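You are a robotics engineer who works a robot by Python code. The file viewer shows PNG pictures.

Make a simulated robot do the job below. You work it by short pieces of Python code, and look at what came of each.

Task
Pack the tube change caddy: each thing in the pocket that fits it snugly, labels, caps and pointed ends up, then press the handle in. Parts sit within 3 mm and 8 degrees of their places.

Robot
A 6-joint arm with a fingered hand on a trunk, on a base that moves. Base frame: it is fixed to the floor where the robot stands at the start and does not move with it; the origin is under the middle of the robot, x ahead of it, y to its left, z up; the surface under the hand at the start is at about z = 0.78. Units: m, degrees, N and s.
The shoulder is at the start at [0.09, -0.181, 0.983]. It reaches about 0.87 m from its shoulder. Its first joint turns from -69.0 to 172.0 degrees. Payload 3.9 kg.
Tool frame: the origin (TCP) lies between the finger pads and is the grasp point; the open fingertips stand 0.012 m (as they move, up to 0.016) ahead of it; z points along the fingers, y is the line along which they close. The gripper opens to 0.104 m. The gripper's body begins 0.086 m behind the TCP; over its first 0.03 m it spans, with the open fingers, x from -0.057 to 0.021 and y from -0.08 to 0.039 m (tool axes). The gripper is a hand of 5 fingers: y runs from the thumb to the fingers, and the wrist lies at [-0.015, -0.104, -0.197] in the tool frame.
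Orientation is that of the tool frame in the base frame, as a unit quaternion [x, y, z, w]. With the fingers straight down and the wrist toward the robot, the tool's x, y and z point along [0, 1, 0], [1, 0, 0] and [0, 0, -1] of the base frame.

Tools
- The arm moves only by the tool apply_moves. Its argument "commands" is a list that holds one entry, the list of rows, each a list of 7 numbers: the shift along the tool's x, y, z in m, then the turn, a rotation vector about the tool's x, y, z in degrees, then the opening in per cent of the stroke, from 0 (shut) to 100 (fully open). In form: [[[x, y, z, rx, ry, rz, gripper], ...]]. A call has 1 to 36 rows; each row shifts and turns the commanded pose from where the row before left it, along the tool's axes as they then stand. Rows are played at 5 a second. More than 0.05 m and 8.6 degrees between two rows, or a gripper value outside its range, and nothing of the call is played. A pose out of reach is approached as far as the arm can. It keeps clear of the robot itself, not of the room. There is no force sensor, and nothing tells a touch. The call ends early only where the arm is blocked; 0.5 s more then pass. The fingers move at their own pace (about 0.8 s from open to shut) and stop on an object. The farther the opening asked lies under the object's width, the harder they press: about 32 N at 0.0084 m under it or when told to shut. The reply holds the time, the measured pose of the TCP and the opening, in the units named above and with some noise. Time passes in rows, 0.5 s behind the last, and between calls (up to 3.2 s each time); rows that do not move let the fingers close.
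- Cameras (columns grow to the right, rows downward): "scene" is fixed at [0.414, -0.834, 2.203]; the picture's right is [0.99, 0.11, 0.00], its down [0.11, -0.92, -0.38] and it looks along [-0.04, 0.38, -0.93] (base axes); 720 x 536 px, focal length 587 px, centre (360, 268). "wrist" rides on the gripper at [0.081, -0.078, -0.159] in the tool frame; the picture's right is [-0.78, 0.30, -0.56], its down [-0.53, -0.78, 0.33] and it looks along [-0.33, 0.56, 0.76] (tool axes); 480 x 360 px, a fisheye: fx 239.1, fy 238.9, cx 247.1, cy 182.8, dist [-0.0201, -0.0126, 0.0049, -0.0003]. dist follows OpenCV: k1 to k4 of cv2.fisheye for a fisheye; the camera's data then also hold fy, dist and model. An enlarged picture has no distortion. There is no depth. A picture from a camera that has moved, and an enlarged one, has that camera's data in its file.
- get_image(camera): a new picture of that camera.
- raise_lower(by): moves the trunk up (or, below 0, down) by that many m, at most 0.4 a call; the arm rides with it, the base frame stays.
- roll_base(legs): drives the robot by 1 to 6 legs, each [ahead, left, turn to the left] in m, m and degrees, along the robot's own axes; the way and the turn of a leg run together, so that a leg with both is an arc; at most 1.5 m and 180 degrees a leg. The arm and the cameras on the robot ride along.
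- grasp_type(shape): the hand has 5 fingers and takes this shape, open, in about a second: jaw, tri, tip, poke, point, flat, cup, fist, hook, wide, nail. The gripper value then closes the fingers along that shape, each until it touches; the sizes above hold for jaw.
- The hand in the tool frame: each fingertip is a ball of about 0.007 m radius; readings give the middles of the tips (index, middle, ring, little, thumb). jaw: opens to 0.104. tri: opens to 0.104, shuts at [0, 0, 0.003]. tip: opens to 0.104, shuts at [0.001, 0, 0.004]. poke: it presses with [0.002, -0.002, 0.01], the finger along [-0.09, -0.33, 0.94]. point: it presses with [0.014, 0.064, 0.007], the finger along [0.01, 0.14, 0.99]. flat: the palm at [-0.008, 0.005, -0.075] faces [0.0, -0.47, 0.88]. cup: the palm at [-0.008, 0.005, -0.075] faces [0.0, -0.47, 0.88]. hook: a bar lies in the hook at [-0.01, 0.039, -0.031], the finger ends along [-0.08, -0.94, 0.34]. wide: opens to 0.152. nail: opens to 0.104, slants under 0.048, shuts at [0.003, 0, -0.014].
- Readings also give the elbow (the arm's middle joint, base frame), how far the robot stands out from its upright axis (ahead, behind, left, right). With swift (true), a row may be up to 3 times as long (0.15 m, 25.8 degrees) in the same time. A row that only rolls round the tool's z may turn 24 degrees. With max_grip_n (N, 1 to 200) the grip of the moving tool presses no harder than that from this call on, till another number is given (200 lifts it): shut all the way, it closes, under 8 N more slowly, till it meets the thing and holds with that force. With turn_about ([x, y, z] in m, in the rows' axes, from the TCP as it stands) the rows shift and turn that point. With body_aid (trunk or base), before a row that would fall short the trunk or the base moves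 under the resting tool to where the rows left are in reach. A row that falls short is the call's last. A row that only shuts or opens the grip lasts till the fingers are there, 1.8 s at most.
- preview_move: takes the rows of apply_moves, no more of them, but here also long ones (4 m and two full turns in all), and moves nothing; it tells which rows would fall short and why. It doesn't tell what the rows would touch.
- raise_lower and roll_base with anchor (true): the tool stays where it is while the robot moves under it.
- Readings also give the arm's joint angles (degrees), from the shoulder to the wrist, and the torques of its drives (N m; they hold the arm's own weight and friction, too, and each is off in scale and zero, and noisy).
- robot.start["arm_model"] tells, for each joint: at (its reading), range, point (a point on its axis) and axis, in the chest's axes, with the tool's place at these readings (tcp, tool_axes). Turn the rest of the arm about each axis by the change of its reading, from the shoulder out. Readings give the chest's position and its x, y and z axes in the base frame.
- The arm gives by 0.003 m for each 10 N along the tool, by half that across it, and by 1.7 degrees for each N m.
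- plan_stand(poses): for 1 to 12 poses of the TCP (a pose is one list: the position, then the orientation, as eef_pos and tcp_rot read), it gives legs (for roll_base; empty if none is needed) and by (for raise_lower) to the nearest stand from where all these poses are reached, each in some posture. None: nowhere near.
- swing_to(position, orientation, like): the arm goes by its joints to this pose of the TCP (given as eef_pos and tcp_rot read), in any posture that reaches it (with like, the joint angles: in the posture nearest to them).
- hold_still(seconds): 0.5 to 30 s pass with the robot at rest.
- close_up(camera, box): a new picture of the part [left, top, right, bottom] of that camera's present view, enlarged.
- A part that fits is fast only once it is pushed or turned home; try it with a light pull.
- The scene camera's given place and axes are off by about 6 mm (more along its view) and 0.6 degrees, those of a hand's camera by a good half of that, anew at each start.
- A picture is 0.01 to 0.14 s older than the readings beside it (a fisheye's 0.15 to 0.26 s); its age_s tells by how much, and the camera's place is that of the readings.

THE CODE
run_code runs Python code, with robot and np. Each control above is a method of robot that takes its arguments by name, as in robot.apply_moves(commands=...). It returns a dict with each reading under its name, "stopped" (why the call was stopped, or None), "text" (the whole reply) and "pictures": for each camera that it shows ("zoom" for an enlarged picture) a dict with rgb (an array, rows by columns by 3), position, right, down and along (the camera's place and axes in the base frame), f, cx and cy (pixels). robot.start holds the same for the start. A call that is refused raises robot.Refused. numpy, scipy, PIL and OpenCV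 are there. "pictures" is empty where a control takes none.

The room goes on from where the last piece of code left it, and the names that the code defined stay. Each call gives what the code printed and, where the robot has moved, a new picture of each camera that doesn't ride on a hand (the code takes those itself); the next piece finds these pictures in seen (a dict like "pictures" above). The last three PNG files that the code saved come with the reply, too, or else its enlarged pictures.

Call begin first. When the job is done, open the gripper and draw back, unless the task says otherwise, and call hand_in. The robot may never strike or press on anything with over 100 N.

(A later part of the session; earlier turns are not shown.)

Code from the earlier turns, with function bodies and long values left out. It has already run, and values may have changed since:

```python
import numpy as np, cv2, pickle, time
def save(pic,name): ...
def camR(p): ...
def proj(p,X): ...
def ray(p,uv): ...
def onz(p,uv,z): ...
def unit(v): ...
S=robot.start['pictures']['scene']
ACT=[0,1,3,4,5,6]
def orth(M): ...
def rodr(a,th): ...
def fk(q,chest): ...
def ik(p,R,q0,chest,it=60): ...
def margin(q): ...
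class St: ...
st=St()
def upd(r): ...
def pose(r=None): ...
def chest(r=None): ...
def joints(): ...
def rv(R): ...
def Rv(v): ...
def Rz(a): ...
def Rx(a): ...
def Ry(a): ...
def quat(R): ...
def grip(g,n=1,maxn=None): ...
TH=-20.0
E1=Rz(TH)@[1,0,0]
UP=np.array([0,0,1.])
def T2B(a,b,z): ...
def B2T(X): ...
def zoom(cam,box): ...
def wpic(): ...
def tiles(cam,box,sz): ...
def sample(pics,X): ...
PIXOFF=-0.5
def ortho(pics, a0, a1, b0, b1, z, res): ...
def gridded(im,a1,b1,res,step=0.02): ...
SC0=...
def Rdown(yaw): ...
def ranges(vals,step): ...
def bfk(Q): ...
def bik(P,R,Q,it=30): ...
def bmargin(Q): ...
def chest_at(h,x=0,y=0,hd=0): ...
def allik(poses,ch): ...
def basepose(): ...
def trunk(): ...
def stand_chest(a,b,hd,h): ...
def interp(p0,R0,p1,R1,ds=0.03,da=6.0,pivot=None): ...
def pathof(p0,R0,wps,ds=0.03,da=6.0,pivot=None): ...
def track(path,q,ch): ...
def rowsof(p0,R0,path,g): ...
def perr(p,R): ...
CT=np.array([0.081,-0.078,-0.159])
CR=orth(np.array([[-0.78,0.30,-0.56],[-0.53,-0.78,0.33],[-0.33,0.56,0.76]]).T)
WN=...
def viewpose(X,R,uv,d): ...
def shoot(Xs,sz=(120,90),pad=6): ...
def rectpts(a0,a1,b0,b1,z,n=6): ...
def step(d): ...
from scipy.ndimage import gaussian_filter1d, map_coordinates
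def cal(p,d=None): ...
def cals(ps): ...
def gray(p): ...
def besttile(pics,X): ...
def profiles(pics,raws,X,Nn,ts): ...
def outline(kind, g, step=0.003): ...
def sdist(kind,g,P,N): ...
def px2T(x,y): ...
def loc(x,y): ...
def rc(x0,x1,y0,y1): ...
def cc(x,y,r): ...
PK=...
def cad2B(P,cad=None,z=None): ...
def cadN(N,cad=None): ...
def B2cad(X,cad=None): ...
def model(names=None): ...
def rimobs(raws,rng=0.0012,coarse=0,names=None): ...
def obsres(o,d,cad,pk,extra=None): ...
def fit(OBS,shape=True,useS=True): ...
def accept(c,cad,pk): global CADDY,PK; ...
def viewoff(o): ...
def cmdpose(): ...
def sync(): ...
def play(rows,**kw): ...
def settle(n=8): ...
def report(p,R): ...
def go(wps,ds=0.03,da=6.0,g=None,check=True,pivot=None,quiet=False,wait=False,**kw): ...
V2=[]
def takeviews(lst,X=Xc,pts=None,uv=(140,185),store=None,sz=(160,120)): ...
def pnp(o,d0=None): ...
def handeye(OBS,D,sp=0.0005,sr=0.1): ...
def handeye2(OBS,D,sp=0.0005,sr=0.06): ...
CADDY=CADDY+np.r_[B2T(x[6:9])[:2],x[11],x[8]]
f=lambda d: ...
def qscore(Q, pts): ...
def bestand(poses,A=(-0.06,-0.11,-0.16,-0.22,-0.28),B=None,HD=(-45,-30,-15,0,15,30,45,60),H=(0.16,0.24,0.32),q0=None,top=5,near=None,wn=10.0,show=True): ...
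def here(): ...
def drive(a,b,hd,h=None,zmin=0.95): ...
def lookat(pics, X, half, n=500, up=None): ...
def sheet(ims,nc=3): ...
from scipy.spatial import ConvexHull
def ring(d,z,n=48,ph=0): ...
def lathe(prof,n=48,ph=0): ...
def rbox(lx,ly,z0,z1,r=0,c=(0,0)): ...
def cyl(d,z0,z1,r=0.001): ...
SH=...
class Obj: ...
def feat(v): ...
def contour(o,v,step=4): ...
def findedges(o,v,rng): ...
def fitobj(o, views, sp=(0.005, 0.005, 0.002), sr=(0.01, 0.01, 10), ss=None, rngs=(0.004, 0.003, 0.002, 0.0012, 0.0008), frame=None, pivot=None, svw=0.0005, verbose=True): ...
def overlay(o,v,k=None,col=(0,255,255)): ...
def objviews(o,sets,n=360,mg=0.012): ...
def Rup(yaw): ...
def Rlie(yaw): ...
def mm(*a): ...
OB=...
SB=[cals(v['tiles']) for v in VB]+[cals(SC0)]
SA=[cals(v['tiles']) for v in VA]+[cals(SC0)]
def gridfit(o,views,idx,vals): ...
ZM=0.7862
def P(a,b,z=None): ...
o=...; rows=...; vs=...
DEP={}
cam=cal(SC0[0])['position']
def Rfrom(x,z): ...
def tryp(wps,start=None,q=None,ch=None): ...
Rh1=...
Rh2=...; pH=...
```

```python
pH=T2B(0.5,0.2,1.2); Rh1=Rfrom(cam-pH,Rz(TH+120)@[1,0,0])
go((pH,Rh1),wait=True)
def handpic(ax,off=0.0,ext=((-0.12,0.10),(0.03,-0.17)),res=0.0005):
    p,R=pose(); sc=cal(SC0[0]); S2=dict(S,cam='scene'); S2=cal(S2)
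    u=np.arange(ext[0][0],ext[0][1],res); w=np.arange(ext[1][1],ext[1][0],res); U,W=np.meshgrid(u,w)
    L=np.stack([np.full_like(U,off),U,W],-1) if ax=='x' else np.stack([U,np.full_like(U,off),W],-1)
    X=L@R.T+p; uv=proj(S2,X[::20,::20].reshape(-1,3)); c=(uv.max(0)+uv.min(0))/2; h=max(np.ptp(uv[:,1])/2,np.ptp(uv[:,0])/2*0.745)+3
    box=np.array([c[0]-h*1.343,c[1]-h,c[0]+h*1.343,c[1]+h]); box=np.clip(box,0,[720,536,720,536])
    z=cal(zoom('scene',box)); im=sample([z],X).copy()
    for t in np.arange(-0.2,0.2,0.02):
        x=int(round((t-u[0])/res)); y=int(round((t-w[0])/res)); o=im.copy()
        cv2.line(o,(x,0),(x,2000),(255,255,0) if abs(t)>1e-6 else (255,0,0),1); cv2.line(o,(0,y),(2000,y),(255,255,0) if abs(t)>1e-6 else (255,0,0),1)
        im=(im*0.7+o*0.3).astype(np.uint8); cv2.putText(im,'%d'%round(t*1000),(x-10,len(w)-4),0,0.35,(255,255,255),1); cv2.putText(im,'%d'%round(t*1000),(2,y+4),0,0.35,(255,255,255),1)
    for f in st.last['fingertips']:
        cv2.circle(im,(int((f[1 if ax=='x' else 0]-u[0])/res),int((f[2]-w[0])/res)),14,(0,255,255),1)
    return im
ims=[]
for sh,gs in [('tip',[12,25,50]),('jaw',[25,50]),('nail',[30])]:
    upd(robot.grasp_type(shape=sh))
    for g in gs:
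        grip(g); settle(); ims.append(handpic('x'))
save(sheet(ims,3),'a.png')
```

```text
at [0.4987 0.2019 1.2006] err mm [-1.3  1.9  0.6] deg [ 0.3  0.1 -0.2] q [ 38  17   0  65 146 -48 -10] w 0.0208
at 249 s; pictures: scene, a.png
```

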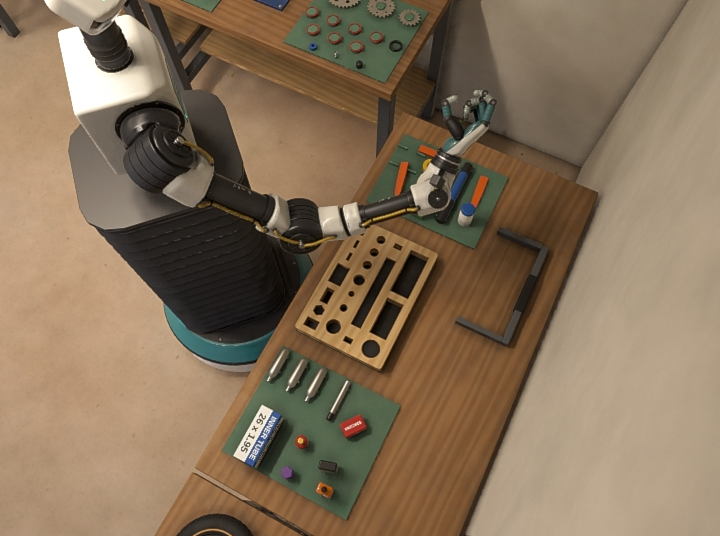

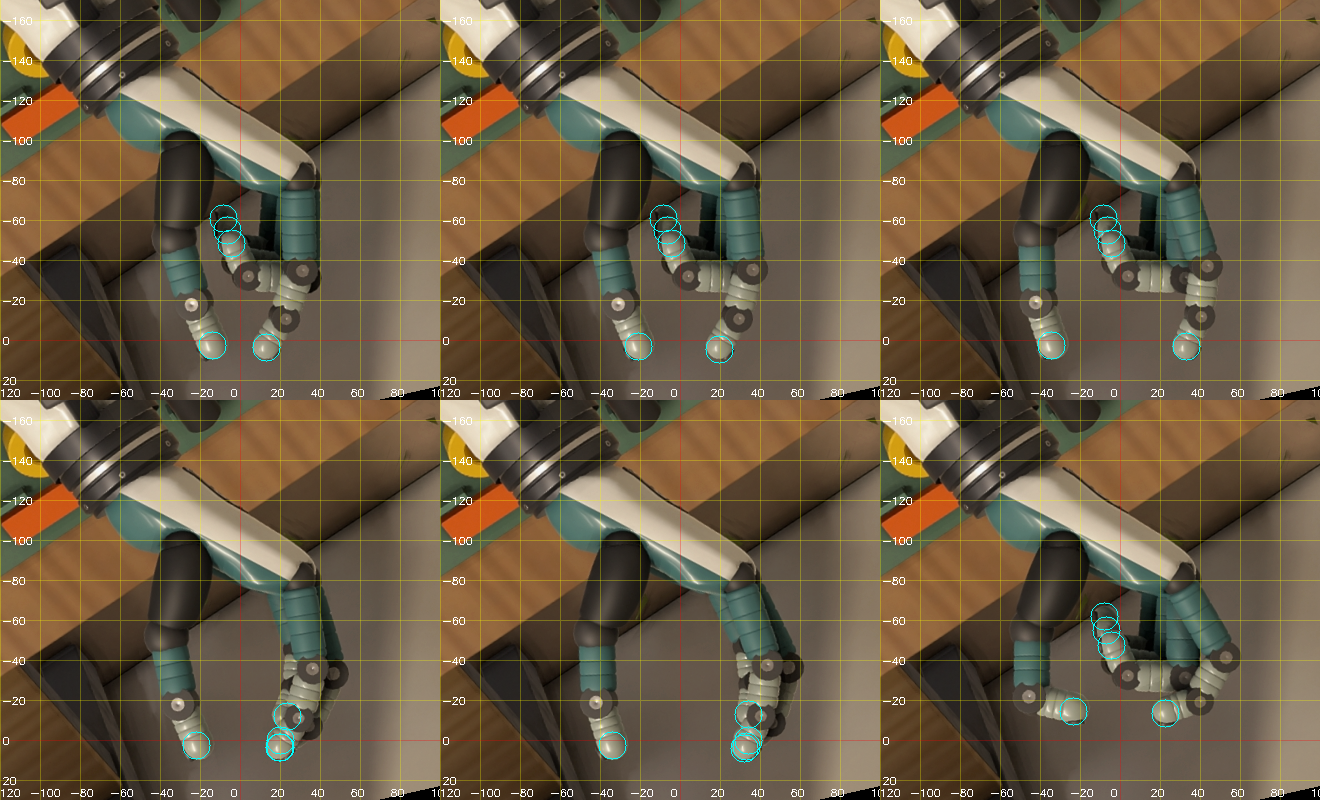

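```python
lib12=r'''
MCP=mm(12,30,-82),mm(-8,31,-84),mm(-28,26,-85),mm(-47,19,-88)
def tipsfor(shape,w):
    t=w/2+0.007; cur=[mm(-9,-4,-47),mm(-25,-7,-56),mm(-36,-8,-62)]
    if shape=='tip': F=[[0,t,0.0035]]+cur
    elif shape=='tri': F=[[0.009,t,0.0035],[-0.009,t,0.0035]]+cur[1:]
    else: F=[[0.006,t,0.004],[-0.011,t,0.004],[-0.027,t+0.001,0],[-0.043,t+0.002,-0.012]]
    return np.array(F+[[0,-t,0.0028]])
def capsules(F):
    F=np.array(F); C=[]
    for i in range(4):
        t=F[i]; m=MCP[i]; xx=lambda s: t[0]+(m[0]-t[0])*s
        if t[2]<-0.035:
            dz=[0,0,-0.007,-0.018][i]; dip=np.array([xx(0.1),0.004-0.002*i*(i>1),-0.032+dz]); pip=np.array([xx(0.5),[0,0.031,0.026,0.019][i],-0.031+dz])
        else:
            ex=[0,0.008,0.003,-0.003][i]
            dip=np.array([xx(0.17),0.9*t[1]+0.0112+ex*0.5,t[2]-0.0145]); pip=np.array([xx(0.47),0.65*t[1]+0.0227+ex,t[2]-0.039 if i<3 else -0.048])
        C+=[(t,dip,0.0072),(dip,pip,0.008),(pip,m,0.009)]
    t=F[4]; ip=np.array([t[0]+0.001,0.9*t[1]-0.0118,-0.018]); mp=np.array([0.003,0.45*t[1]-0.0263,-0.052])
    C+=[(t,ip,0.0075),(ip,mp,0.009),(mp,mm(5,-30,-75),0.012),(mm(5,-30,-75),mm(7,-27,-92),0.0145)]
    for x in (10,-8,-26,-45): C.append((mm(x,26+0.15*min(x,0),-88),mm(x*0.7-5,-48,-120),0.015))
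    C+=[(mm(-15,-62,-141),mm(-15,-104,-197),0.04),(mm(81,-78,-159),mm(88,-90,-176),0.022),(mm(88,-90,-176),mm(-15,-85,-175),0.012)]
    return C
def spheres(F,step=0.003):
    P=[];Rr=[];K=[]
    for k,(a,b,r) in enumerate(capsules(F)):
        n=max(2,int(np.linalg.norm(b-a)/max(step,r/3))+1); P.append(np.linspace(a,b,n)); Rr+=[r]*n; K+=[k]*n
    return np.vstack(P),np.array(Rr),np.array(K)
CN=[f+s for f in('ix','mid','ring','lit') for s in('3','2','1')]+['th3','th2','th1','th0']+['palm']*4+['wrist','cam','cambar']
from scipy.spatial import cKDTree
def hulldist(V,X):
    H=ConvexHull(V); d=(X@H.equations[:,:3].T+H.equations[:,3]).max(1)
    s=(d>0)&(d<0.03)
    if s.any():
        E=np.unique(np.sort(np.vstack([H.simplices[:,[0,1]],H.simplices[:,[1,2]],H.simplices[:,[0,2]]]),1),axis=0)
        A=V[E[:,0]]; D=V[E[:,1]]-A; Xs=X[s]; t=np.clip(np.einsum('nek,ek->ne',Xs[:,None]-A,D)/(D*D).sum(1),0,1)
        de=np.linalg.norm(Xs[:,None]-A-t[...,None]*D,axis=2).min(1)
        k=(Xs@H.equations[:,:3].T+H.equations[:,3]).argmax(1); Q=Xs-H.equations[k,:3]*d[s][:,None]
        on=(Q@H.equations[:,:3].T+H.equations[:,3]).max(1)<1e-5
        d[s]=np.where(on,d[s],de)
    return d
def fixed():
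    Rc=Rz(TH+CADDY[2]); out={'caddy':[rbox(0.232,0.338,0.781,CADDY[3])@Rc.T+cad2B([0,0],z=0)[0]]}
    Rt=Rz(TH-0.8)
    out['matA']=[rbox(0.32,0.247,0.77,0.7855)@Rt.T+T2B(0.492,0.197,0)]; out['matB']=[rbox(0.325,0.28,0.77,0.7862)@Rt.T+T2B(0.482,-0.525,0)]
    out['table']=[rbox(0.62,2.0,0.7,0.7825)@Rt.T+T2B(0.6,-0.6,0)]; out['wall']=[rbox(0.1,2.5,0,2)@Rt.T+T2B(0.965,0,0)]
    for a in (347,403,460):
        for b in (216,279): out['rib%d_%d'%(a,b)]=[rbox(0.029,0.005,0.785,0.7915)@Rt.T+T2B(a/1000,b/1000,0)]
    return out
def clear(p,R,F,skip=(),objs=None,lim=0.012,show=True):
    P,r,K=spheres(F); X=P@R.T+p; W=dict(fixed()); W.update({n:o.parts() for n,o in (objs or OB).items()}); out=[]
    for n,parts in W.items():
        if n in skip: continue
        V=np.vstack(parts); near=((X>V.min(0)-0.06)&(X<V.max(0)+0.06)).all(1)
        if not near.any(): continue
        d=np.min([hulldist(V,X[near]) for V in parts],axis=0)-r[near]; j=d.argmin()
        if d[j]<lim: out.append((round(float(d[j])*1000,1),n,CN[K[near][j]]))
    out.sort()
    if show: print('  clear:',out)
    return out
def addmask(v,rd=None,others=(),target=None,grow=0.002):
    rd=rd or st.last; p,R=pose(rd); P,r,K=spheres(rd['fingertips']); keep=K<(len(CN)-2 if np.linalg.norm(v['position']-p)<0.3 else 99)
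    X=(P@R.T+p)[keep]; r=r[keep]; m=np.zeros(v['rgb'].shape[:2],np.uint8); z=(X-v['position'])@v['along']; uv=proj(v,X)
    for u,zz,rr in zip(uv,z,r):
        if zz>0.03 and np.abs(u).max()<5000: cv2.circle(m,(int(u[0]),int(u[1])),int((rr+grow)*v['f']/zz*np.linalg.norm([1,*((u-[v['cx'],v['cy']])/v['f'])])),1,-1)
    for o in others:
        c=o.ctr()[0]
        if (c-v['position'])@v['along']<0.05: continue
        if target is not None and np.linalg.norm((c-v['position'])[:2])>np.linalg.norm((target-v['position'])[:2])+0.005: continue
        for V in o.parts():
            u=proj(v,V)
            if np.abs(u).max()<5000:
                h=cv2.convexHull(u.astype(np.int32)); cv2.fillConvexPoly(m,h,1); cv2.polylines(m,[h],True,1,5)
    v['mask']=m; return v
'''
open('lib12.py','w').write(lib12); exec(lib12)
ims=[]
for sh,g in [('tip',25),('tri',40),('jaw',50)]:
    upd(robot.grasp_type(shape=sh)); grip(g); settle()
    z=cal(zoom('wrist',[150,130,350,330])); v=lookat([z],pose()[0],0.07,500,up=-pose()[1][:,2]); addmask(v,grow=0)
    im=v['rgb'].copy(); cs,_=cv2.findContours(v['mask'],cv2.RETR_LIST,cv2.CHAIN_APPROX_NONE); cv2.drawContours(im,cs,-1,(0,255,255),1); ims.append(im)
save(sheet(ims),'a.png')
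```

```text
at 259 s; pictures: scene, a.png
```

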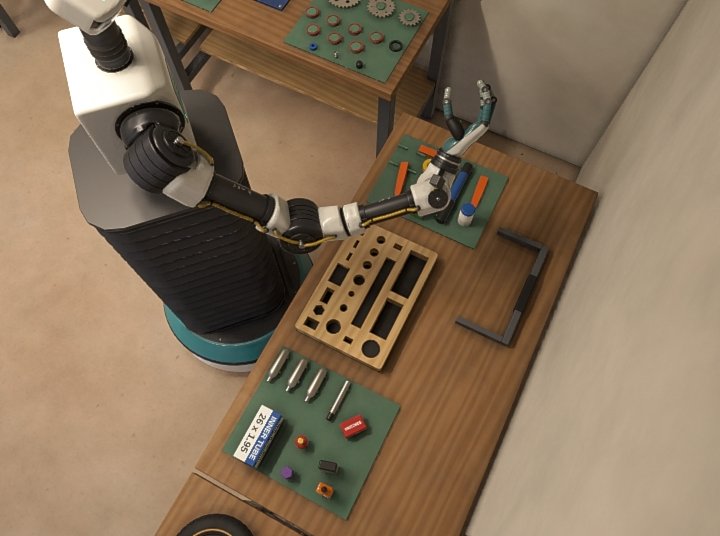

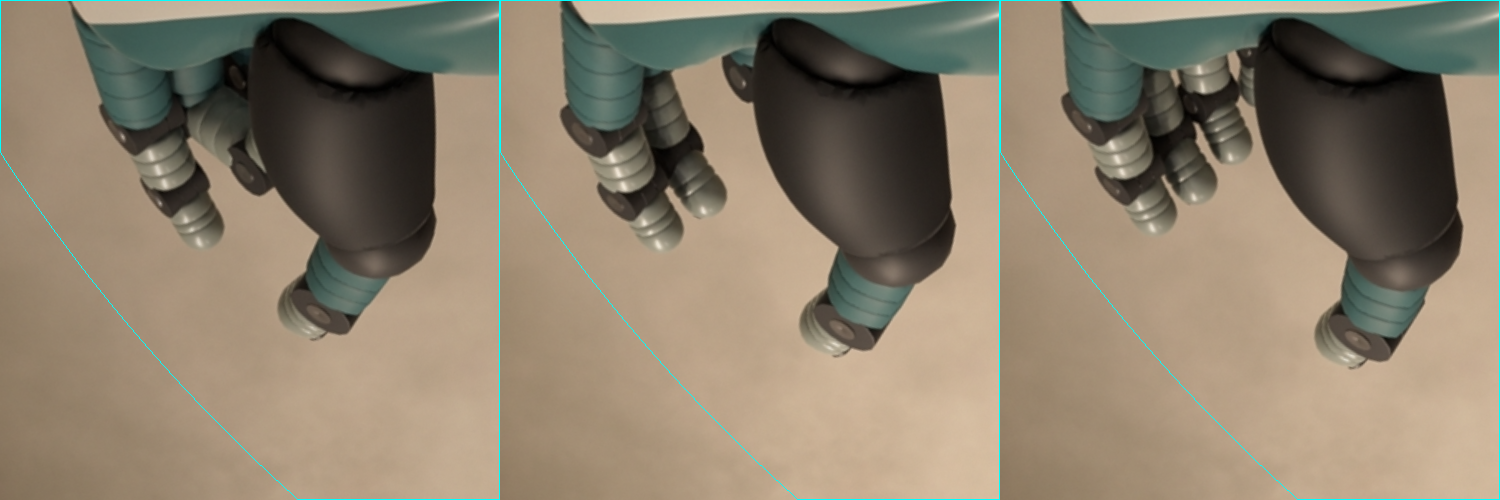

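```python
lib13=r'''
def addmask(v,rd=None,others=(),target=None,grow=0.002):
    rd=rd or st.last; p,R=pose(rd); P,r,K=spheres(rd['fingertips']); wrist=np.linalg.norm(v['position']-p)<0.3; keep=K<(len(CN)-3 if wrist else 99)
    X=(P@R.T+p)[keep]-v['position']; r=r[keep]+grow; H,W=v['rgb'].shape[:2]; k=2
    U,V=np.meshgrid(np.arange(k/2,W,k),np.arange(k/2,H,k)); D=ray(v,np.c_[U.ravel(),V.ravel()]).astype(np.float32)
    d=np.linalg.norm(X,axis=1); m=((D@(X/d[:,None]).T.astype(np.float32)-np.sqrt(1-np.minimum(r/d,0.99)**2).astype(np.float32))>0).any(1).reshape(U.shape).astype(np.uint8)
    m=cv2.resize(m,(W,H),interpolation=cv2.INTER_NEAREST)
    for o in others:
        c=o.ctr()[0]
        if (c-v['position'])@v['along']<0.05: continue
        if target is not None and np.linalg.norm((c-v['position'])[:2])>np.linalg.norm((target-v['position'])[:2])+0.005: continue
        for V in o.parts():
            if ((V-v['position'])@v['along']).min()<0.02: continue
            u=proj(v,V)
            if np.abs(u).max()<5000:
                h=cv2.convexHull(u.astype(np.int32)); cv2.fillConvexPoly(m,h,1); cv2.polylines(m,[h],True,1,5)
    v['mask']=m; return v
def wcam():
    p,R=pose(); Rc=R@CR; return dict(WN,position=p+R@CT,right=Rc[:,0],down=Rc[:,1],along=Rc[:,2],cam='wrist')
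SCN=dict({k:v for k,v in S.items() if k!='rgb'},cam='scene')
def grab(cam,X,pad=5,maxsz=130):
    c=cal(wcam() if cam=='wrist' else SCN); uv=proj(c,X); l,t=uv.min(0)-pad; r,b=uv.max(0)+pad
    if cam=='wrist':
        s=max(r-l,b-t,70)
        if s<=maxsz:
            cx=np.clip((l+r)/2,s/2,480-s/2); cy=np.clip((t+b)/2,s/2,360-s/2); return cals([zoom(cam,[cx-s/2,cy-s/2,cx+s/2,cy+s/2])])
        return cals(tiles(cam,[l,t,r,b],(maxsz,maxsz)))
    return cals(tiles(cam,[l,t,r,b],(120,89)))
def oview(o,cam='wrist',n=480,mg=0.012,extra=None,others=None):
    V=np.vstack(o.parts()); V=V if extra is None else np.vstack([V,extra]); c=(V.max(0)+V.min(0))/2
    bb=np.vstack([V+d*mg for d in np.r_[np.eye(3),-np.eye(3)]]); ps=grab(cam,bb); C=ps[0]['position']; z=unit(c-C)
    d=V-C; t=d/(d@z)[:,None]-z; half=np.linalg.norm(t,axis=1).max()*np.linalg.norm(c-C)+mg
    v=lookat(ps,c,half,n); v['src']=ps
    return addmask(v,others=[x for x in OB.values() if np.linalg.norm(x.p-o.p)>0.012] if others is None else others,target=o.ctr()[0])
def Rcad(yaw=0): return Rz(TH+CADDY[2]+yaw)
def pocket(n,z=0): return cad2B(PK[n][1][:2],z=CADDY[3]+z)[0]
def tool_for(o,G): return o.p+o.R@G[0],o.R@G[1]
def rel(o,p=None,R=None):
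    if p is None: p,R=pose()
    return o.R.T@(p-o.p),o.R.T@R
def held(o,G,p=None,R=None):
    if p is None: p,R=pose()
    Ro=R@G[1].T; return Obj(o.kind,o.s,p-Ro@G[0],Ro)
def up(P,d): return P[0]+UP*d,P[1]
def back(P,d): return P[0]-P[1][:,2]*d,P[1]
def pct(w): return float(np.clip(w/0.104*100,0,100))
def fine(p,R,tol=0.0006,tolz=0.001,tolr=0.5,tries=6,gain=0.7,show=True):
    log=[]
    for k in range(tries+1):
        settle(); e,w=perr(p,R); log.append((B2T(-e)*1000).round(1))
        if (np.linalg.norm(e[:2])<tol and abs(e[2])<tolz and np.linalg.norm(w)<tolr) or k==tries: break
        c,Rc=st.cmd; play(rowsof(c,Rc,interp(c,Rc,c+e*gain,Rv(w*gain)@Rc),st.grip))
    if show: print('  fine',k,'err',log[-1],(-w).round(1),'cmd-tgt',(B2T(st.cmd[0]-p)*1000).round(1))
    return log
'''
open('lib13.py','w').write(lib13); exec(lib13)
ims=[]
for sh,g in [('jaw',50),('tip',25),('tri',35)]:
    upd(robot.grasp_type(shape=sh)); grip(g); settle()
    z=cal(zoom('wrist',[150,130,350,330])); v=lookat([z],pose()[0],0.07,500,up=-pose()[1][:,2]); addmask(v,grow=0)
    im=v['rgb'].copy(); cs,_=cv2.findContours(v['mask'],cv2.RETR_LIST,cv2.CHAIN_APPROX_NONE); cv2.drawContours(im,cs,-1,(0,255,255),1); ims.append(im)
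save(sheet(ims),'a.png')
sync(); go((T2B(0.55,0.0,1.02),Rdown(30)))
o=OB['pump']; c=o.p+o.R[:,2]*0.099
Pg=(np.r_[c[:2],0.7975+0.004],Rdown(-0.8)); G=rel(o,*Pg)
To=Obj(o.kind,o.s,pocket('pump')-Rcad()[:,1]*o.s[1]/2,Rlie(90+CADDY[2])); Pp=tool_for(To,G)
clear(*Pg,tipsfor('tri',0.034),skip=['pump']); clear(*Pp,tipsfor('tri',0.03),skip=['pump'])
bestand([up(Pg,0.15),Pg,up(Pg,0.15),up(Pp,0.13),Pp],near=here());
bestand([up(Pg,0.15),Pg],near=here(),top=3);bestand([up(Pp,0.13),Pp],near=here(),top=3);
```

```text
at [0.5498 0.0002 1.0205] err mm [-0.2  0.2  0.5] deg [0.3 0.2 0.3] q [ 30  16   0 104   7 -97  16] w 0.0384
  clear: [(5.3, 'matA', 'ix3'), (7.1, 'small', 'th2'), (8.3, 'table', 'ix3')]
  clear: [(-5.8, 'caddy', 'ix3')]
(-0.06, 0.03, 30.0, 0.32) 7.0 [ 33. -16.  70. -35. -74.  37.] [-16.  31. 101.   4. -55.  46.]
(-0.11, -0.03, 30.0, 0.16) 3.6 [ 60. -18.  64. -34. -89.  34.] [  1.  40. 121.  15. -85.  48.]
(-0.06, -0.03, 30.0, 0.24) 1.0 [ 45. -22.  67. -40. -82.  37.] [ -9.  27. 116.   3. -75.  43.]
(-0.16, -0.03, 30.0, 0.16) 1.0 [ 68. -13.  48. -29. -82.  37.] [ 11.  37. 110.  15. -84.  40.]
(-0.11, -0.03, 30.0, 0.24) -0.3 [ 53. -17.  53. -34. -77.  40.] [ -1.  28. 107.   6. -74.  40.]
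(-0.11, 0.03, 60.0, 0.32) 27.6 [ 16.  27.  91.  -5. -87.  57.] [ 15.  19.  65. -14. -62.  63.]
(-0.11, 0.09, 60.0, 0.32) 28.5 [  4.  39. 100.   6. -87.  65.] [  5.  26.  75.  -7. -62.  65.]
(-0.16, 0.09, 60.0, 0.32) 27.1 [ 11.  40.  89.   8. -81.  60.] [ 13.  28.  62.  -5. -56.  61.]
(-0.22, -0.15, 45.0, 0.32) 33.3 [ 13.  34.  91.   8. -78.  46.] [ 13.  25.  70.  -1. -57.  46.]
(-0.22, -0.21, 45.0, 0.32) 27.8 [ 22.  23.  85.  -2. -80.  42.] [ 21.  18.  63.  -9. -57.  47.]
(-0.28, -0.15, 45.0, 0.24) 30.6 [ 29.  38.  85.  12. -84.  38.] [ 24.  31.  70.   6. -65.  40.]
at 274 s; pictures: scene, a.png
```

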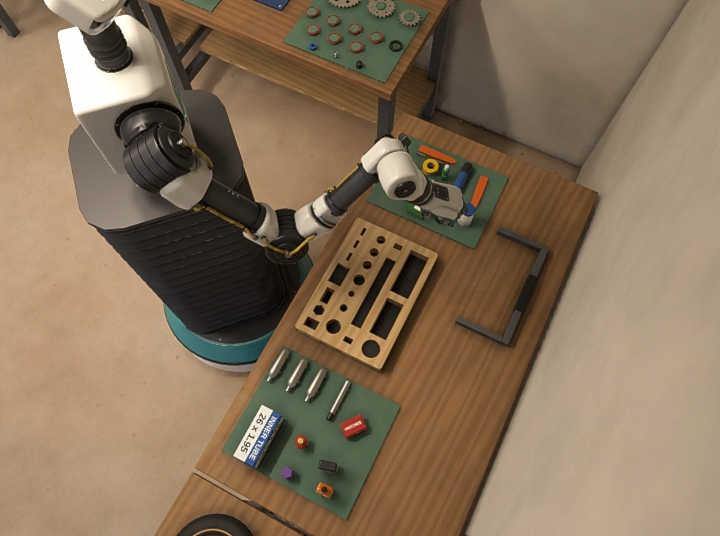

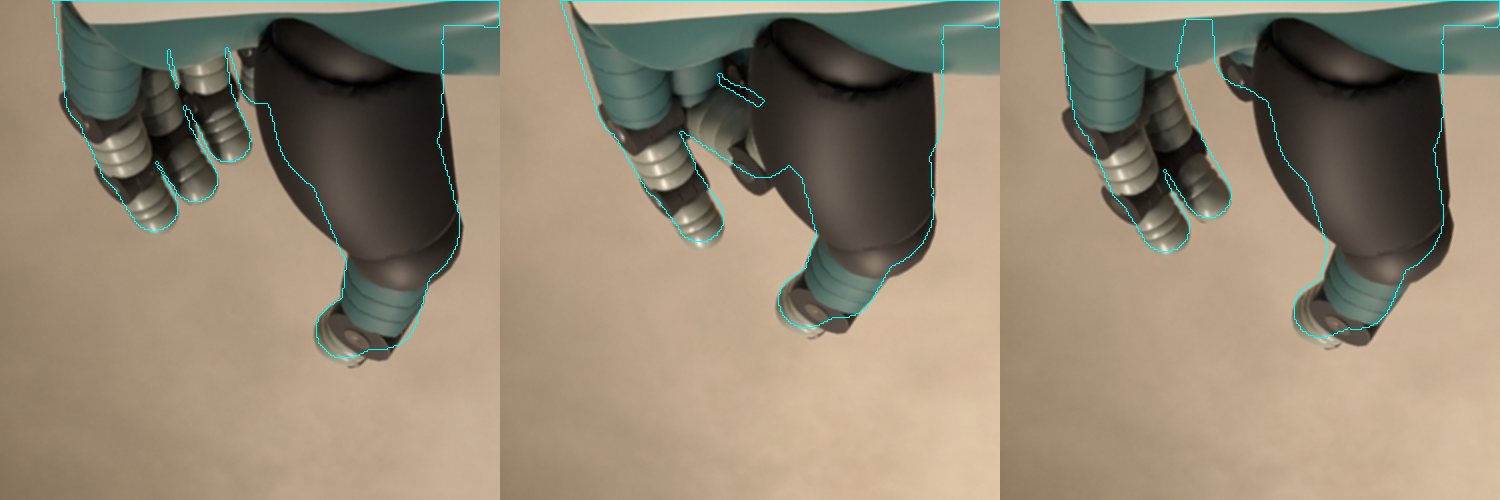

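```python
lib12=lib12.replace("(t,ip,0.0075),(ip,mp,0.009),(mp,mm(5,-30,-75),0.012)","(t,ip,0.0075),(ip,mp,0.0095),(mp,mm(5,-28,-68),0.011),(mm(5,-28,-68),mm(5,-28,-80),0.014)").replace("['th3','th2','th1','th0']","['th3','th2','th1','th1b','th0']")
am=addmask; exec(lib12); addmask=am
drive(-0.2,-0.1,35,0.32)
Pt=up(Pp,0.09); go([up(Pp,0.15),Pt])
def wtest(Pt,nrep=4):
    for mode in ['one','slow']:
        out=[]
        for i in range(nrep):
            go(Pt,quiet=True,check=False); settle(); a=pose()[0]
            n=1 if mode=='one' else 8
            r=play([[0,0,0.004/n,0,0,0,st.grip]]*n); b=pose()[0]; settle(); c=pose()[0]
            out.append(np.r_[B2T(a-Pt[0]),B2T(b-a),B2T(c-a)]*1000)
        print(mode); print(np.round(out,1))
wtest(Pt)
print(fine(*Pt,tries=8)); print(fine(Pt[0]+E1*0.002,Pt[1],tries=8))
```

```text
base [-0.196 -0.098 35.2  ] trunk 0.32 tcp [ 0.4381 -0.0664  1.0588]
at [ 0.471  -0.1636  0.9086] err mm [ 1.   1.5 -1.2] deg [-0.1  0.   0.1] q [ 15  23   0  88   1 -73  36] w 0.0384
one
[[ 1.   1.5 -1.3 -1.4  0.  -4.1 -1.7 -1.8 -3.6]
 [ 0.2 -0.2 -1.2 -0.1  1.1 -2.1 -0.2  1.  -2.2]
 [-0.9 -1.1  0.2 -0.5  0.8 -3.  -0.6  0.7 -3. ]
 [ 0.3  0.6  0.6 -0.5 -1.2 -4.  -0.4 -1.1 -3.8]]
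slow
[[ 0.6 -0.5  0.8 -0.6 -0.6 -2.5 -0.5 -0.5 -2.5]
 [ 0.6  0.4  0.7 -1.1  0.6 -4.9 -1.1  0.6 -4.9]
 [-0.8  0.8 -0.8  1.1  0.1 -1.7  0.5 -0.7 -2.9]
 [ 0.5  1.3  0.1  1.1  0.2 -3.6  1.1 -0.7 -3.9]]
  fine 8 err [0.6 0.6 0.2] [0.1 0.2 0.1] cmd-tgt [-0.8 -0.3  0.1]
[array([ 1.6,  0.6, -3.7]), array([ 1.2,  1.2, -1.8]), array([-0.4, -1.3, -1.6]), array([-1.1, -1.1,  1.4]), array([0.6, 0.8, 1.7]), array([-0.7, -0.2,  0.6]), array([ 0.5,  0.1, -1. ]), array([-0.5,  0.3, -1.2]), array([0.6, 0.6, 0.2])]
  fine 8 err [-1.4  1.2  0.2] [ 0.4 -0.   0.1] cmd-tgt [-1.5  1.5  0.1]
[array([-1.5,  0.6,  0.2]), array([-0.2, -1.3,  0.5]), array([-0.6, -1.3,  0.7]), array([-1.8,  0. , -1.5]), array([-0.8,  1.4,  0.4]), array([ 1.3, -0.4,  1.9]), array([ 0.8, -0.8, -1. ]), array([ 0.8, -0.8, -1. ]), array([-1.4,  1.2,  0.2])]
at 324 s; pictures: scene
```

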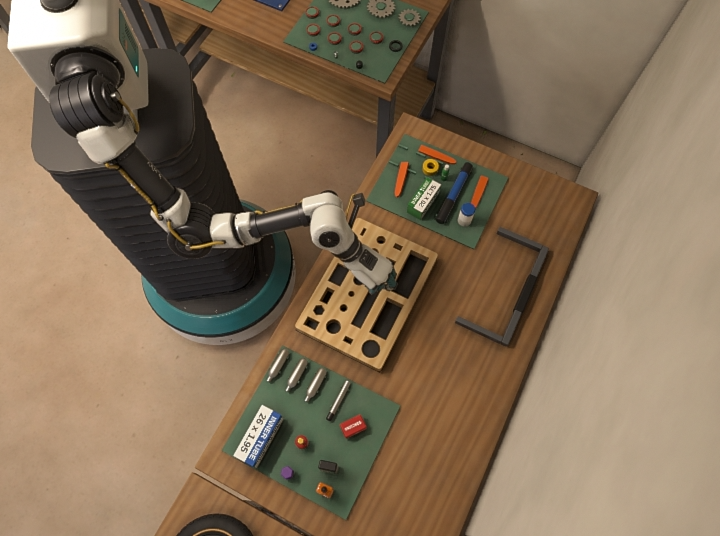

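```python
def wtest2(Pt,n=10):
    out=[];Cs=[];Qs=[]
    for i in range(n):
        go(up(Pt,0.004),quiet=True,check=False); go(Pt,quiet=True,check=False); settle()
        cp,cR=chest(); out.append(B2T(pose()[0]-Pt[0])*1000); Cs.append(np.r_[cp*1000,rv(cR)]); Qs.append(joints())
    out=np.array(out); print('trunk',round(trunk(),2),'mean',out.mean(0).round(2),'sd',out.std(0).round(2),'chest sd',np.std(Cs,0).round(2),'q sd',np.std(Qs,0).round(2),joints())
wtest2(Pt)
go(up(Pt,0.1)); upd(robot.raise_lower(by=-0.08,anchor=True)); sync(); print(B2T(pose()[0]),joints())
drive(-0.28,-0.15,35); go(up(Pt,0.05)); upd(robot.raise_lower(by=-0.10,anchor=True)); sync(); print(B2T(pose()[0]),joints()); go(Pt)
wtest2(Pt)
```

```text
trunk 0.32 mean [-0.21  0.4  -0.27] sd [0.72 0.75 0.6 ] chest sd [0. 0. 0. 0. 0. 0.] q sd [0.08 0.1  0.   0.14 0.11 0.09 0.03] [ 15.4  23.3   0.   88.1   1.6 -73.1  35.9]
at [ 0.4691 -0.1648  1.0089] err mm [-1.   0.2 -0.9] deg [-0.1  0.   0.1] q [ 21  28   0  99   6 -89  35] w 0.0384
[ 0.4694 -0.1651  1.0092] [  29.2   31.4    0.   105.4   10.6 -101.4   34.3]
base [-0.28  -0.154 35.2  ] trunk 0.241 tcp [ 0.3881 -0.2161  1.0086]
at [ 0.47   -0.1647  0.9609] err mm [-0.   0.4  1.1] deg [0.  0.1 0.1] q [ 42  20   0  75  -1 -84  27] w 0.0384
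[ 0.4699 -0.166   0.9608] [ 53.7  23.    0.   84.3   1.3 -99.3  24.1]
at [ 0.4704 -0.1677  0.9076] err mm [ 0.4 -2.7 -2.2] deg [0.  0.1 0.1] q [ 48  23   0  84   2 -93  26] w 0.0384
trunk 0.14 mean [ 0.34 -0.91  0.15] sd [1.03 0.87 0.74] chest sd [0. 0. 0. 0. 0. 0.] q sd [0.17 0.06 0.   0.23 0.07 0.14 0.07] [ 47.9  22.9   0.   84.1   1.6 -93.6  26.2]
at 369 s; pictures: scene
```

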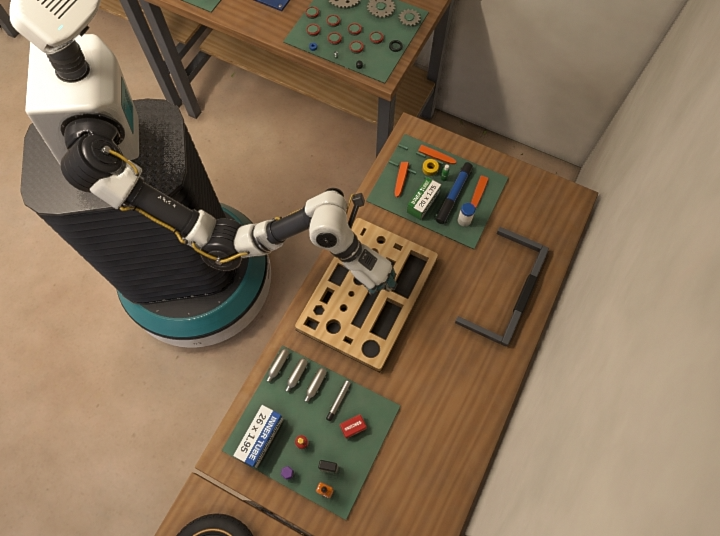

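```python
lib14=r'''
def refit(name,cams=('wrist',),sp=(0.003,0.003,0.0005),sr=(0.01,0.01,4),rngs=(0.003,0.002,0.0012,0.0008),tag='a',ss=None):
    settle(); o=OB[name]; vs=[oview(o,c) for c in cams]; o=fitobj(o,vs,sp=sp,sr=sr,rngs=rngs,pivot=o.ctr()[0],ss=ss); OB[name]=o
    IM.extend(overlay(o,v,k) for k,v in enumerate(vs)); return o
IM=[]
def show(nc=3,name='a.png'):
    if IM: save(sheet(IM,nc),name); IM.clear()
def close(force):
    grip(0,1,force); grip(0,2); settle(); print('  closed w',st.last['gripper_width'],'tips',np.array(st.last['fingertips'])[[0,1,4]].round(4).tolist())
def inhand(name,G,cams=('wrist',),sp=0.0012,sr=(1.5,3,1.5),rngs=(0.003,0.002,0.0012,0.0008),store=True):
    settle(); p,R=pose(); o=held(OB[name],G); oth=[x for n,x in OB.items() if n!=name]
    vs=[oview(o,c,others=oth) for c in cams]
    o=fitobj(o,vs,sp=np.broadcast_to(sp,3),sr=sr,rngs=rngs,frame=R,pivot=p)
    IM.extend(overlay(o,v,k) for k,v in enumerate(vs))
    if store: OB[name]=o
    return rel(o,p,R)
'''
open('lib14.py','w').write(lib14); exec(lib14)
go(up(Pt,0.06)); upd(robot.raise_lower(by=0.1,anchor=True)); sync()
drive(-0.11,0.03,60,0.32)
o=OB['pump']; c=o.p+o.R[:,2]*0.097
Pg=(np.r_[c[:2],0.797+0.0055],Rdown(-0.8)); G=rel(o,*Pg)
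go([up(Pg,0.16),up(Pg,0.075)],g=pct(0.036))
o=refit('pump',sr=(0.01,0.01,2)); show()
Pg=tool_for(o,G); clear(*Pg,tipsfor('tri',0.036),skip=['pump']);
```

```text
at [ 0.4719 -0.1644  0.9704] err mm [1.9 0.6 0.6] deg [0.1 0.  0.1] q [  55   23    0   84    1 -100   24] w 0.0384
base [-0.108  0.036 59.9  ] trunk 0.318 tcp [0.5786 0.336  1.0478]
at [0.5394 0.1949 0.8777] err mm [-1.  -1.9  0.2] deg [-0.3  0.1 -0.1] q [ 12  24   0  84  -8 -77  60] w 0.0384
pump s=[ 25.9 198.6  23. ] p=[537.7 101.1 796.6] z=[0.016 1.    0.   ] x=[-1.     0.016 -0.001] yaw=179.1 | inl 0.84 d [-1.1  1.2  0.   0.   0.  -0.1] sd [0.2 0.2 0.5 0.  0.  0.1]
  clear: [(5.2, 'small', 'th2'), (6.3, 'matA', 'ix3'), (9.3, 'table', 'ix3')]
at 382 s; pictures: scene, a.png
```

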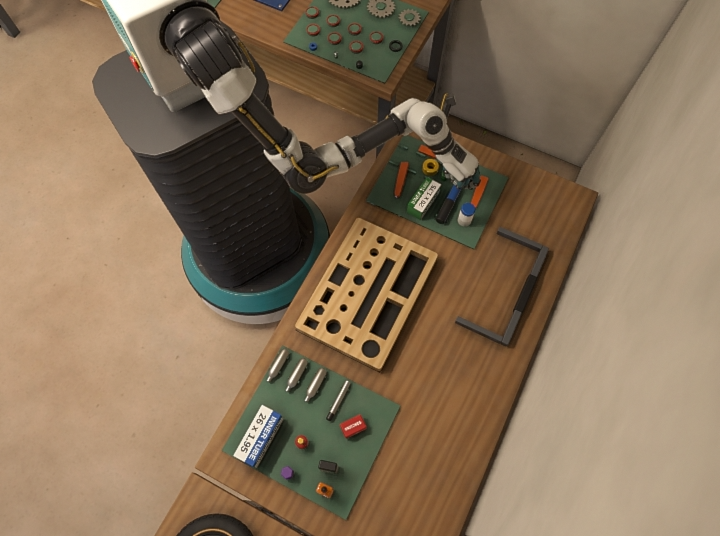

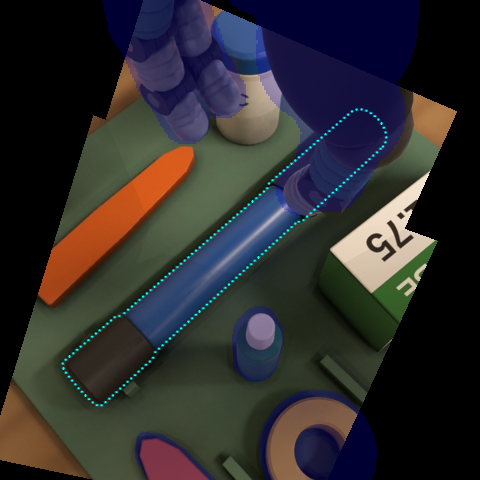

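```python
go([up(Pg,0.02),Pg],ds=0.012,wait=True)
G=rel(OB['pump'])
close(10)
G=inhand('pump',G)
go(up(Pg,0.03),ds=0.008,wait=True); print(st.last['gripper_width'])
G=inhand('pump',G,cams=('wrist','scene'),sr=(1,3,1.5)); show()
```

```text
at [0.5381 0.1967 0.803 ] err mm [-1.2 -1.4  0.5] deg [-0.3  0.1 -0. ] q [ 13  20   0  70 -14 -64  64] w 0.0384
  closed w 0.0203 tips [[0.0078, 0.0181, 0.0044], [-0.009, 0.0188, 0.0037], [-0.0002, -0.0164, 0.0019]]
pump s=[ 25.9 198.6  23. ] p=[536.5 102.7 798.6] z=[ 0.028  0.999 -0.017] x=[-1.     0.028 -0.001] yaw=178.4 | inl 0.76 d [ 1.6 -0.2 -0.4  0.  -1.   0.7] sd [0.2 0.3 0.6 1.5 0.5 0.2]
at [0.5384 0.1987 0.8336] err mm [-0.9  0.7  1.1] deg [-0.3  0.1 -0. ] q [ 13  21   0  76 -12 -70  62] w 0.0192
0.0192
pump s=[ 25.9 198.6  23. ] p=[540.6 101.4 828.6] z=[-0.013  1.    -0.008] x=[-1.    -0.013 -0.   ] yaw=-179.3 | inl 0.85 d [-3.5  0.2 -0.3  0.   0.6 -2.3] sd [0.3 0.4 0.7 1.  0.2 0.1]
at 390 s; pictures: scene, a.png
```

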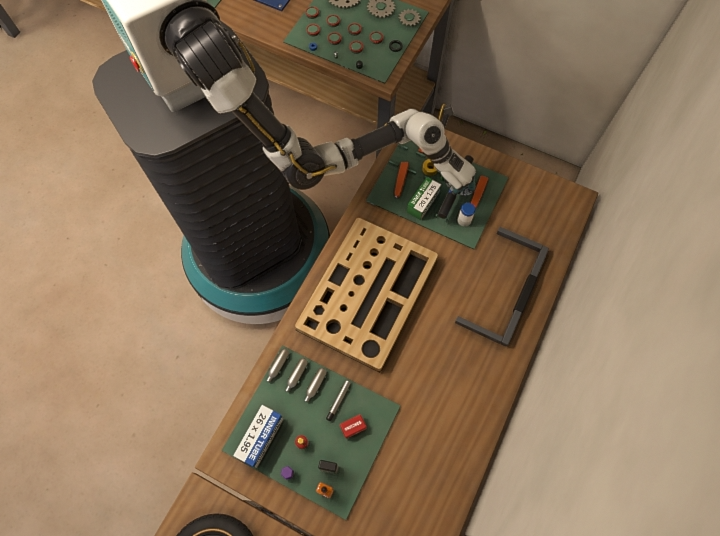

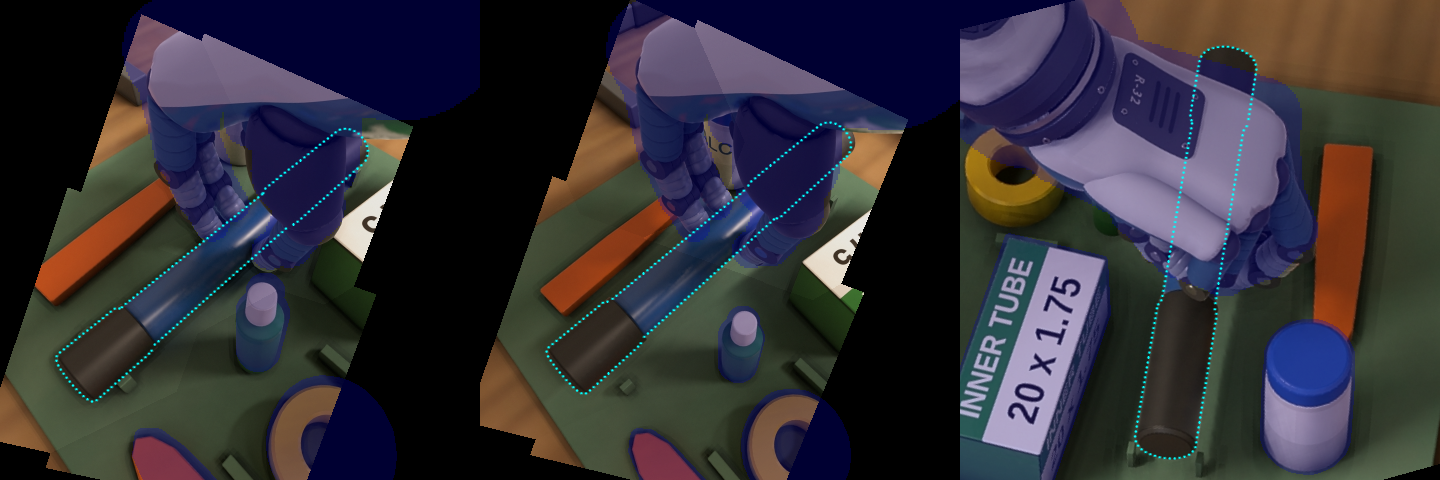

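```python
lib15=r'''
def rimfit(v,objs,rng=0.0025,yaw=False):
    # apparent horizontal offset of the pocket rims in this view
    P,N,I=model(); X=cad2B(P); Nn=cadN(N); H,W=v['rgb'].shape[:2]; m=v['mask'].copy(); feat(v)
    for o in objs:
        for V in o.parts():
            V=V.copy()
            if V[:,2].min()<CADDY[3]<V[:,2].max() and abs(o.R[2,2])>0.9: V[:,2]=np.maximum(V[:,2],CADDY[3])
            if ((V-v['position'])@v['along']).min()<0.02: continue
            u=proj(v,V)
            if np.abs(u).max()<5000: h=cv2.convexHull(u.astype(np.int32)); cv2.fillConvexPoly(m,h,1); cv2.polylines(m,[h],True,1,4)
    m|=(v['valid']==0).astype(np.uint8); g=cv2.GaussianBlur(np.log(v['rgb'].astype(np.float32).mean(2)+25),(0,0),0.9); d=np.zeros(3); c0=X.mean(0); r=np.zeros(0)
    u=proj(v,X); ins=(u[:,0]>8)&(u[:,0]<W-8)&(u[:,1]>8)&(u[:,1]<H-8)&((X-v['position'])@v['along']>0.03); X,Nn=X[ins],Nn[ins]
    if len(X)<10: return np.zeros(3),0
    c0=X.mean(0); T=np.cross(UP,X-c0); ok=np.zeros(len(X),bool)
    for rg in (rng,0.0012,0.0007):
        ts=np.arange(-rg-0.0005,rg+0.00051,0.0001); Xc=X+np.r_[d[:2],0]+T*d[2]
        uv=(proj(v,(Xc[:,None]+Nn[:,None]*ts[None,:,None]).reshape(-1,3))+PIXOFF).astype(np.float32).reshape(len(X),len(ts),2)
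        pr=cv2.remap(g,uv[...,0],uv[...,1],cv2.INTER_LINEAR,borderMode=cv2.BORDER_REPLICATE); mk=cv2.remap(m,uv[...,0],uv[...,1],cv2.INTER_NEAREST,borderValue=1)
        gr=gaussian_filter1d(pr,2,axis=1,order=1,mode='nearest'); lev=pr[:,-1]
        gw=gr*np.exp(-2.0*np.maximum(0,lev[:,None]-pr-0.15))*np.exp(-0.5*(ts/rg/1.3)**2); gw[:,:5]=0; gw[:,-5:]=0
        j=np.clip(gw.argmax(1),1,len(ts)-2); ar=np.arange(len(j)); ok=(mk[:,len(ts)//2-3:].max(1)==0)&(gr[ar,j]>0.006)&(j>5)&(j<len(ts)-6)&(lev>np.log(100))
        if ok.sum()<8: return np.zeros(3),0
        t=ts[j][ok]; A=np.c_[Nn[ok,:2],(Nn*T).sum(1)[ok]]; x=np.zeros(3); pri=np.diag(1/np.array([0.002,0.002,0.02 if yaw else 0.0005])**2)
        for it in range(8):
            r=t-A@x; w=1/(1+(r/max(0.00015,rg/5))**2)/0.0005**2; x=np.linalg.solve(A.T@(A*w[:,None])+pri,A.T@(w*t)-pri@d)
        d=d+x
    v['rim']=proj(v,(X+np.r_[d[:2],0]+T*d[2])[ok]); v['rimyaw']=np.degrees(d[2])
    return np.r_[d[:2],0],int((np.abs(r)<0.0003).sum())
def drawrim(im,v):
    for p in v.get('rim',[]): cv2.circle(im,(int(round((p[0]-0.5)*8)),int(round((p[1]-0.5)*8))),6,(255,0,255),-1,cv2.LINE_AA,3)
    return im
def shifted(v,d): return dict(v,position=v['position']-d)
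def look(name,G,pk,cams=('wrist',),sp=0.001,sr=(1,2,1),rngs=(0.002,0.0012,0.0008),svw=0.0003,n=520):
    # the held part and the rims in the same pictures; returns the grasp and the offset of the caddy as the wrist camera sees it
    settle(); p,R=pose(); o=held(OB[name],G); oth=[x for k,x in OB.items() if k!=name]
    ex=cad2B(outline(*PK[pk])[0]); vs=[oview(o,c,n=n,mg=0.022,extra=ex,others=oth) for c in cams]; ds=[]
    for c,v in zip(cams,vs):
        d,k=rimfit(v,oth+[o]); ds.append(d); print('  rim',c,(B2T(d)*1000).round(1)[:2],k)
    v2=[v if i==0 else shifted(v,ds[i]-ds[0]) for i,v in enumerate(vs)]
    o=fitobj(o,v2,sp=np.broadcast_to(sp,3),sr=sr,rngs=rngs,frame=R,pivot=p,svw=svw); OB[name]=o
    IM.extend(drawrim(overlay(o,w,k),v) for k,(v,w) in enumerate(zip(vs,v2)))
    return rel(o,p,R),ds[0]
def offs(o,To,d=0):
    e=(o.p-To.p-d)@Rcad()*1000; t=(o.p+o.R[:,2]*o.ctr()[1]*2-To.p-To.R[:,2]*o.ctr()[1]*2-d)@Rcad()*1000
    print('  off u,v,z: foot',e.round(1),'head',t.round(1),'turn',(rv(o.R@To.R.T)@Rcad()).round(1)); return e
def lifted(To,dz,d=0): return Obj(To.kind,To.s,To.p+UP*dz+d,To.R)
def carry(z=None):
    p,R=st.cmd; go((np.r_[p[:2],z],R),ds=0.025,quiet=True)
'''
open('lib15.py','w').write(lib15); exec(lib15)
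carry(0.96)
drive(-0.18,-0.08,35,0.32)
To=Obj('pump',OB['pump'].s,pocket('pump')-Rcad()[:,1]*OB['pump'].s[1]/2,Rlie(90+CADDY[2]))
Pp=tool_for(To,G); go([up(Pp,0.13),up(Pp,0.025)],ds=0.025)
G,d=look('pump',G,'pump',cams=('wrist','scene'),n=700); offs(OB['pump'],To,d); show()
```

```text
base [-0.178 -0.082 33.9  ] trunk 0.318 tcp [ 0.4762 -0.2136  0.959 ]
at [ 0.4692 -0.1674  0.8449] err mm [ 0.2 -0.9 -0.7] deg [-0.1  0.2 -0.1] q [ 11  21   0  82  -2 -64  39] w 0.0194
  rim wrist [-0.5 -0.1] 186
  rim scene [ 0.3 -0.2] 238
pump s=[ 25.9 198.6  23. ] p=[ 467.  -263.9  840.2] z=[ 0.031  1.    -0.   ] x=[-1.     0.031  0.003] yaw=178.2 | inl 0.90 d [ 1.1 -0.1 -0.6  0.1  0.2  0.8] sd [0.2 0.2 0.4 1.  0.2 0. ]
  off u,v,z: foot [-1.   0.2 25.3] head [ 2.6  0.2 25.2] turn [-0.   0.2 -0.9]
at 398 s; pictures: scene, a.png
```

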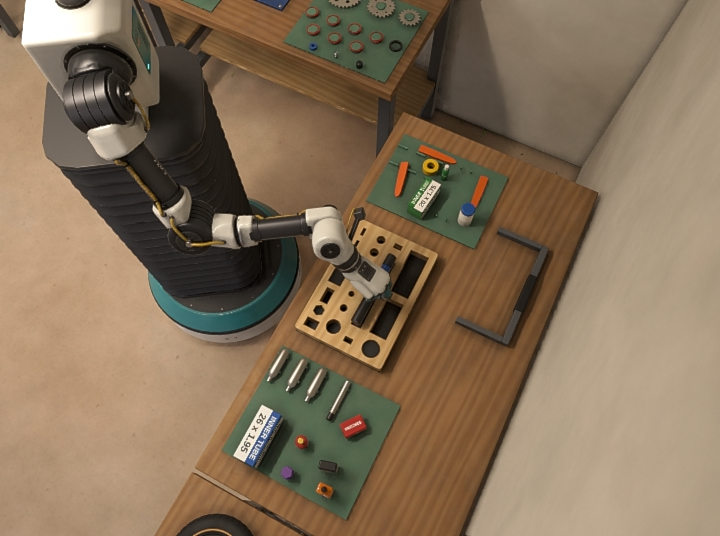

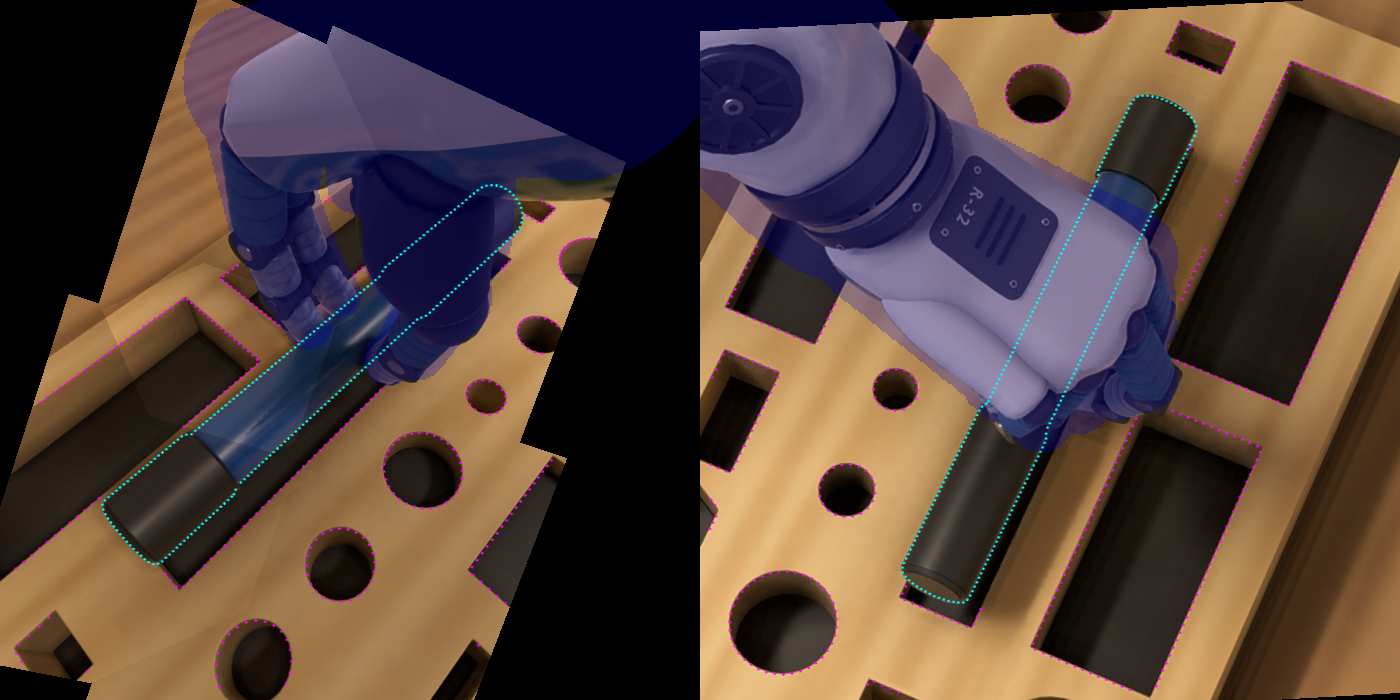

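```python
go(tool_for(lifted(To,0.015,d),G),ds=0.005)
G,d=look('pump',G,'pump',cams=('wrist','scene'),n=600); offs(OB['pump'],To,d)
Pp=tool_for(lifted(To,0.0065,d),G); clear(*Pp,st.last['fingertips'],skip=['pump'])
go(Pp,ds=0.002)
G,d=look('pump',G,'pump',cams=('wrist','scene'),n=600); offs(OB['pump'],To,d); show(2)
```

```text
at [ 0.4681 -0.1674  0.8361] err mm [-0.4  0.3  1.1] deg [ 0.1  0.1 -0.3] q [ 11  21   0  81  -2 -62  38] w 0.0194
  rim wrist [-0.3  0.5] 161
  rim scene [ 0.3 -0.3] 223
pump s=[ 25.9 198.6  23. ] p=[ 464.4 -264.4  830.1] z=[ 0.042  0.999 -0.   ] x=[-0.999  0.042  0.007] yaw=177.6 | inl 0.91 d [-0.7 -0.2  0.7  0.1 -0.   1.7] sd [0.2 0.2 0.4 1.  0.2 0. ]
  off u,v,z: foot [-3.7 -0.9 15.2] head [ 2.2 -1.  15.2] turn [ 0.   0.4 -1.6]
  clear: [(1.0, 'caddy', 'ix3')]
at [ 0.4699 -0.1681  0.829 ] err mm [ 1.1 -1.6  1.8] deg [0.1 0.2 0.1] q [ 11  21   0  80  -1 -60  36] w 0.0196
  rim wrist [-0.8  0.3] 139
  rim scene [ 0.3 -0.2] 204
pump s=[ 25.9 198.6  23. ] p=[ 468.4 -264.5  825.9] z=[ 0.014  0.999 -0.029] x=[-1.     0.014  0.006] yaw=179.2 | inl 0.83 d [ 0.8 -0.9  0.1  0.1 -1.7  0. ] sd [0.2 0.3 0.5 1.  0.2 0.1]
  off u,v,z: foot [ 0.7 -0.7 11. ] head [ 0.5 -0.8  4.7] turn [-1.7  0.3  0. ]
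at 402 s; pictures: scene, a.png
```

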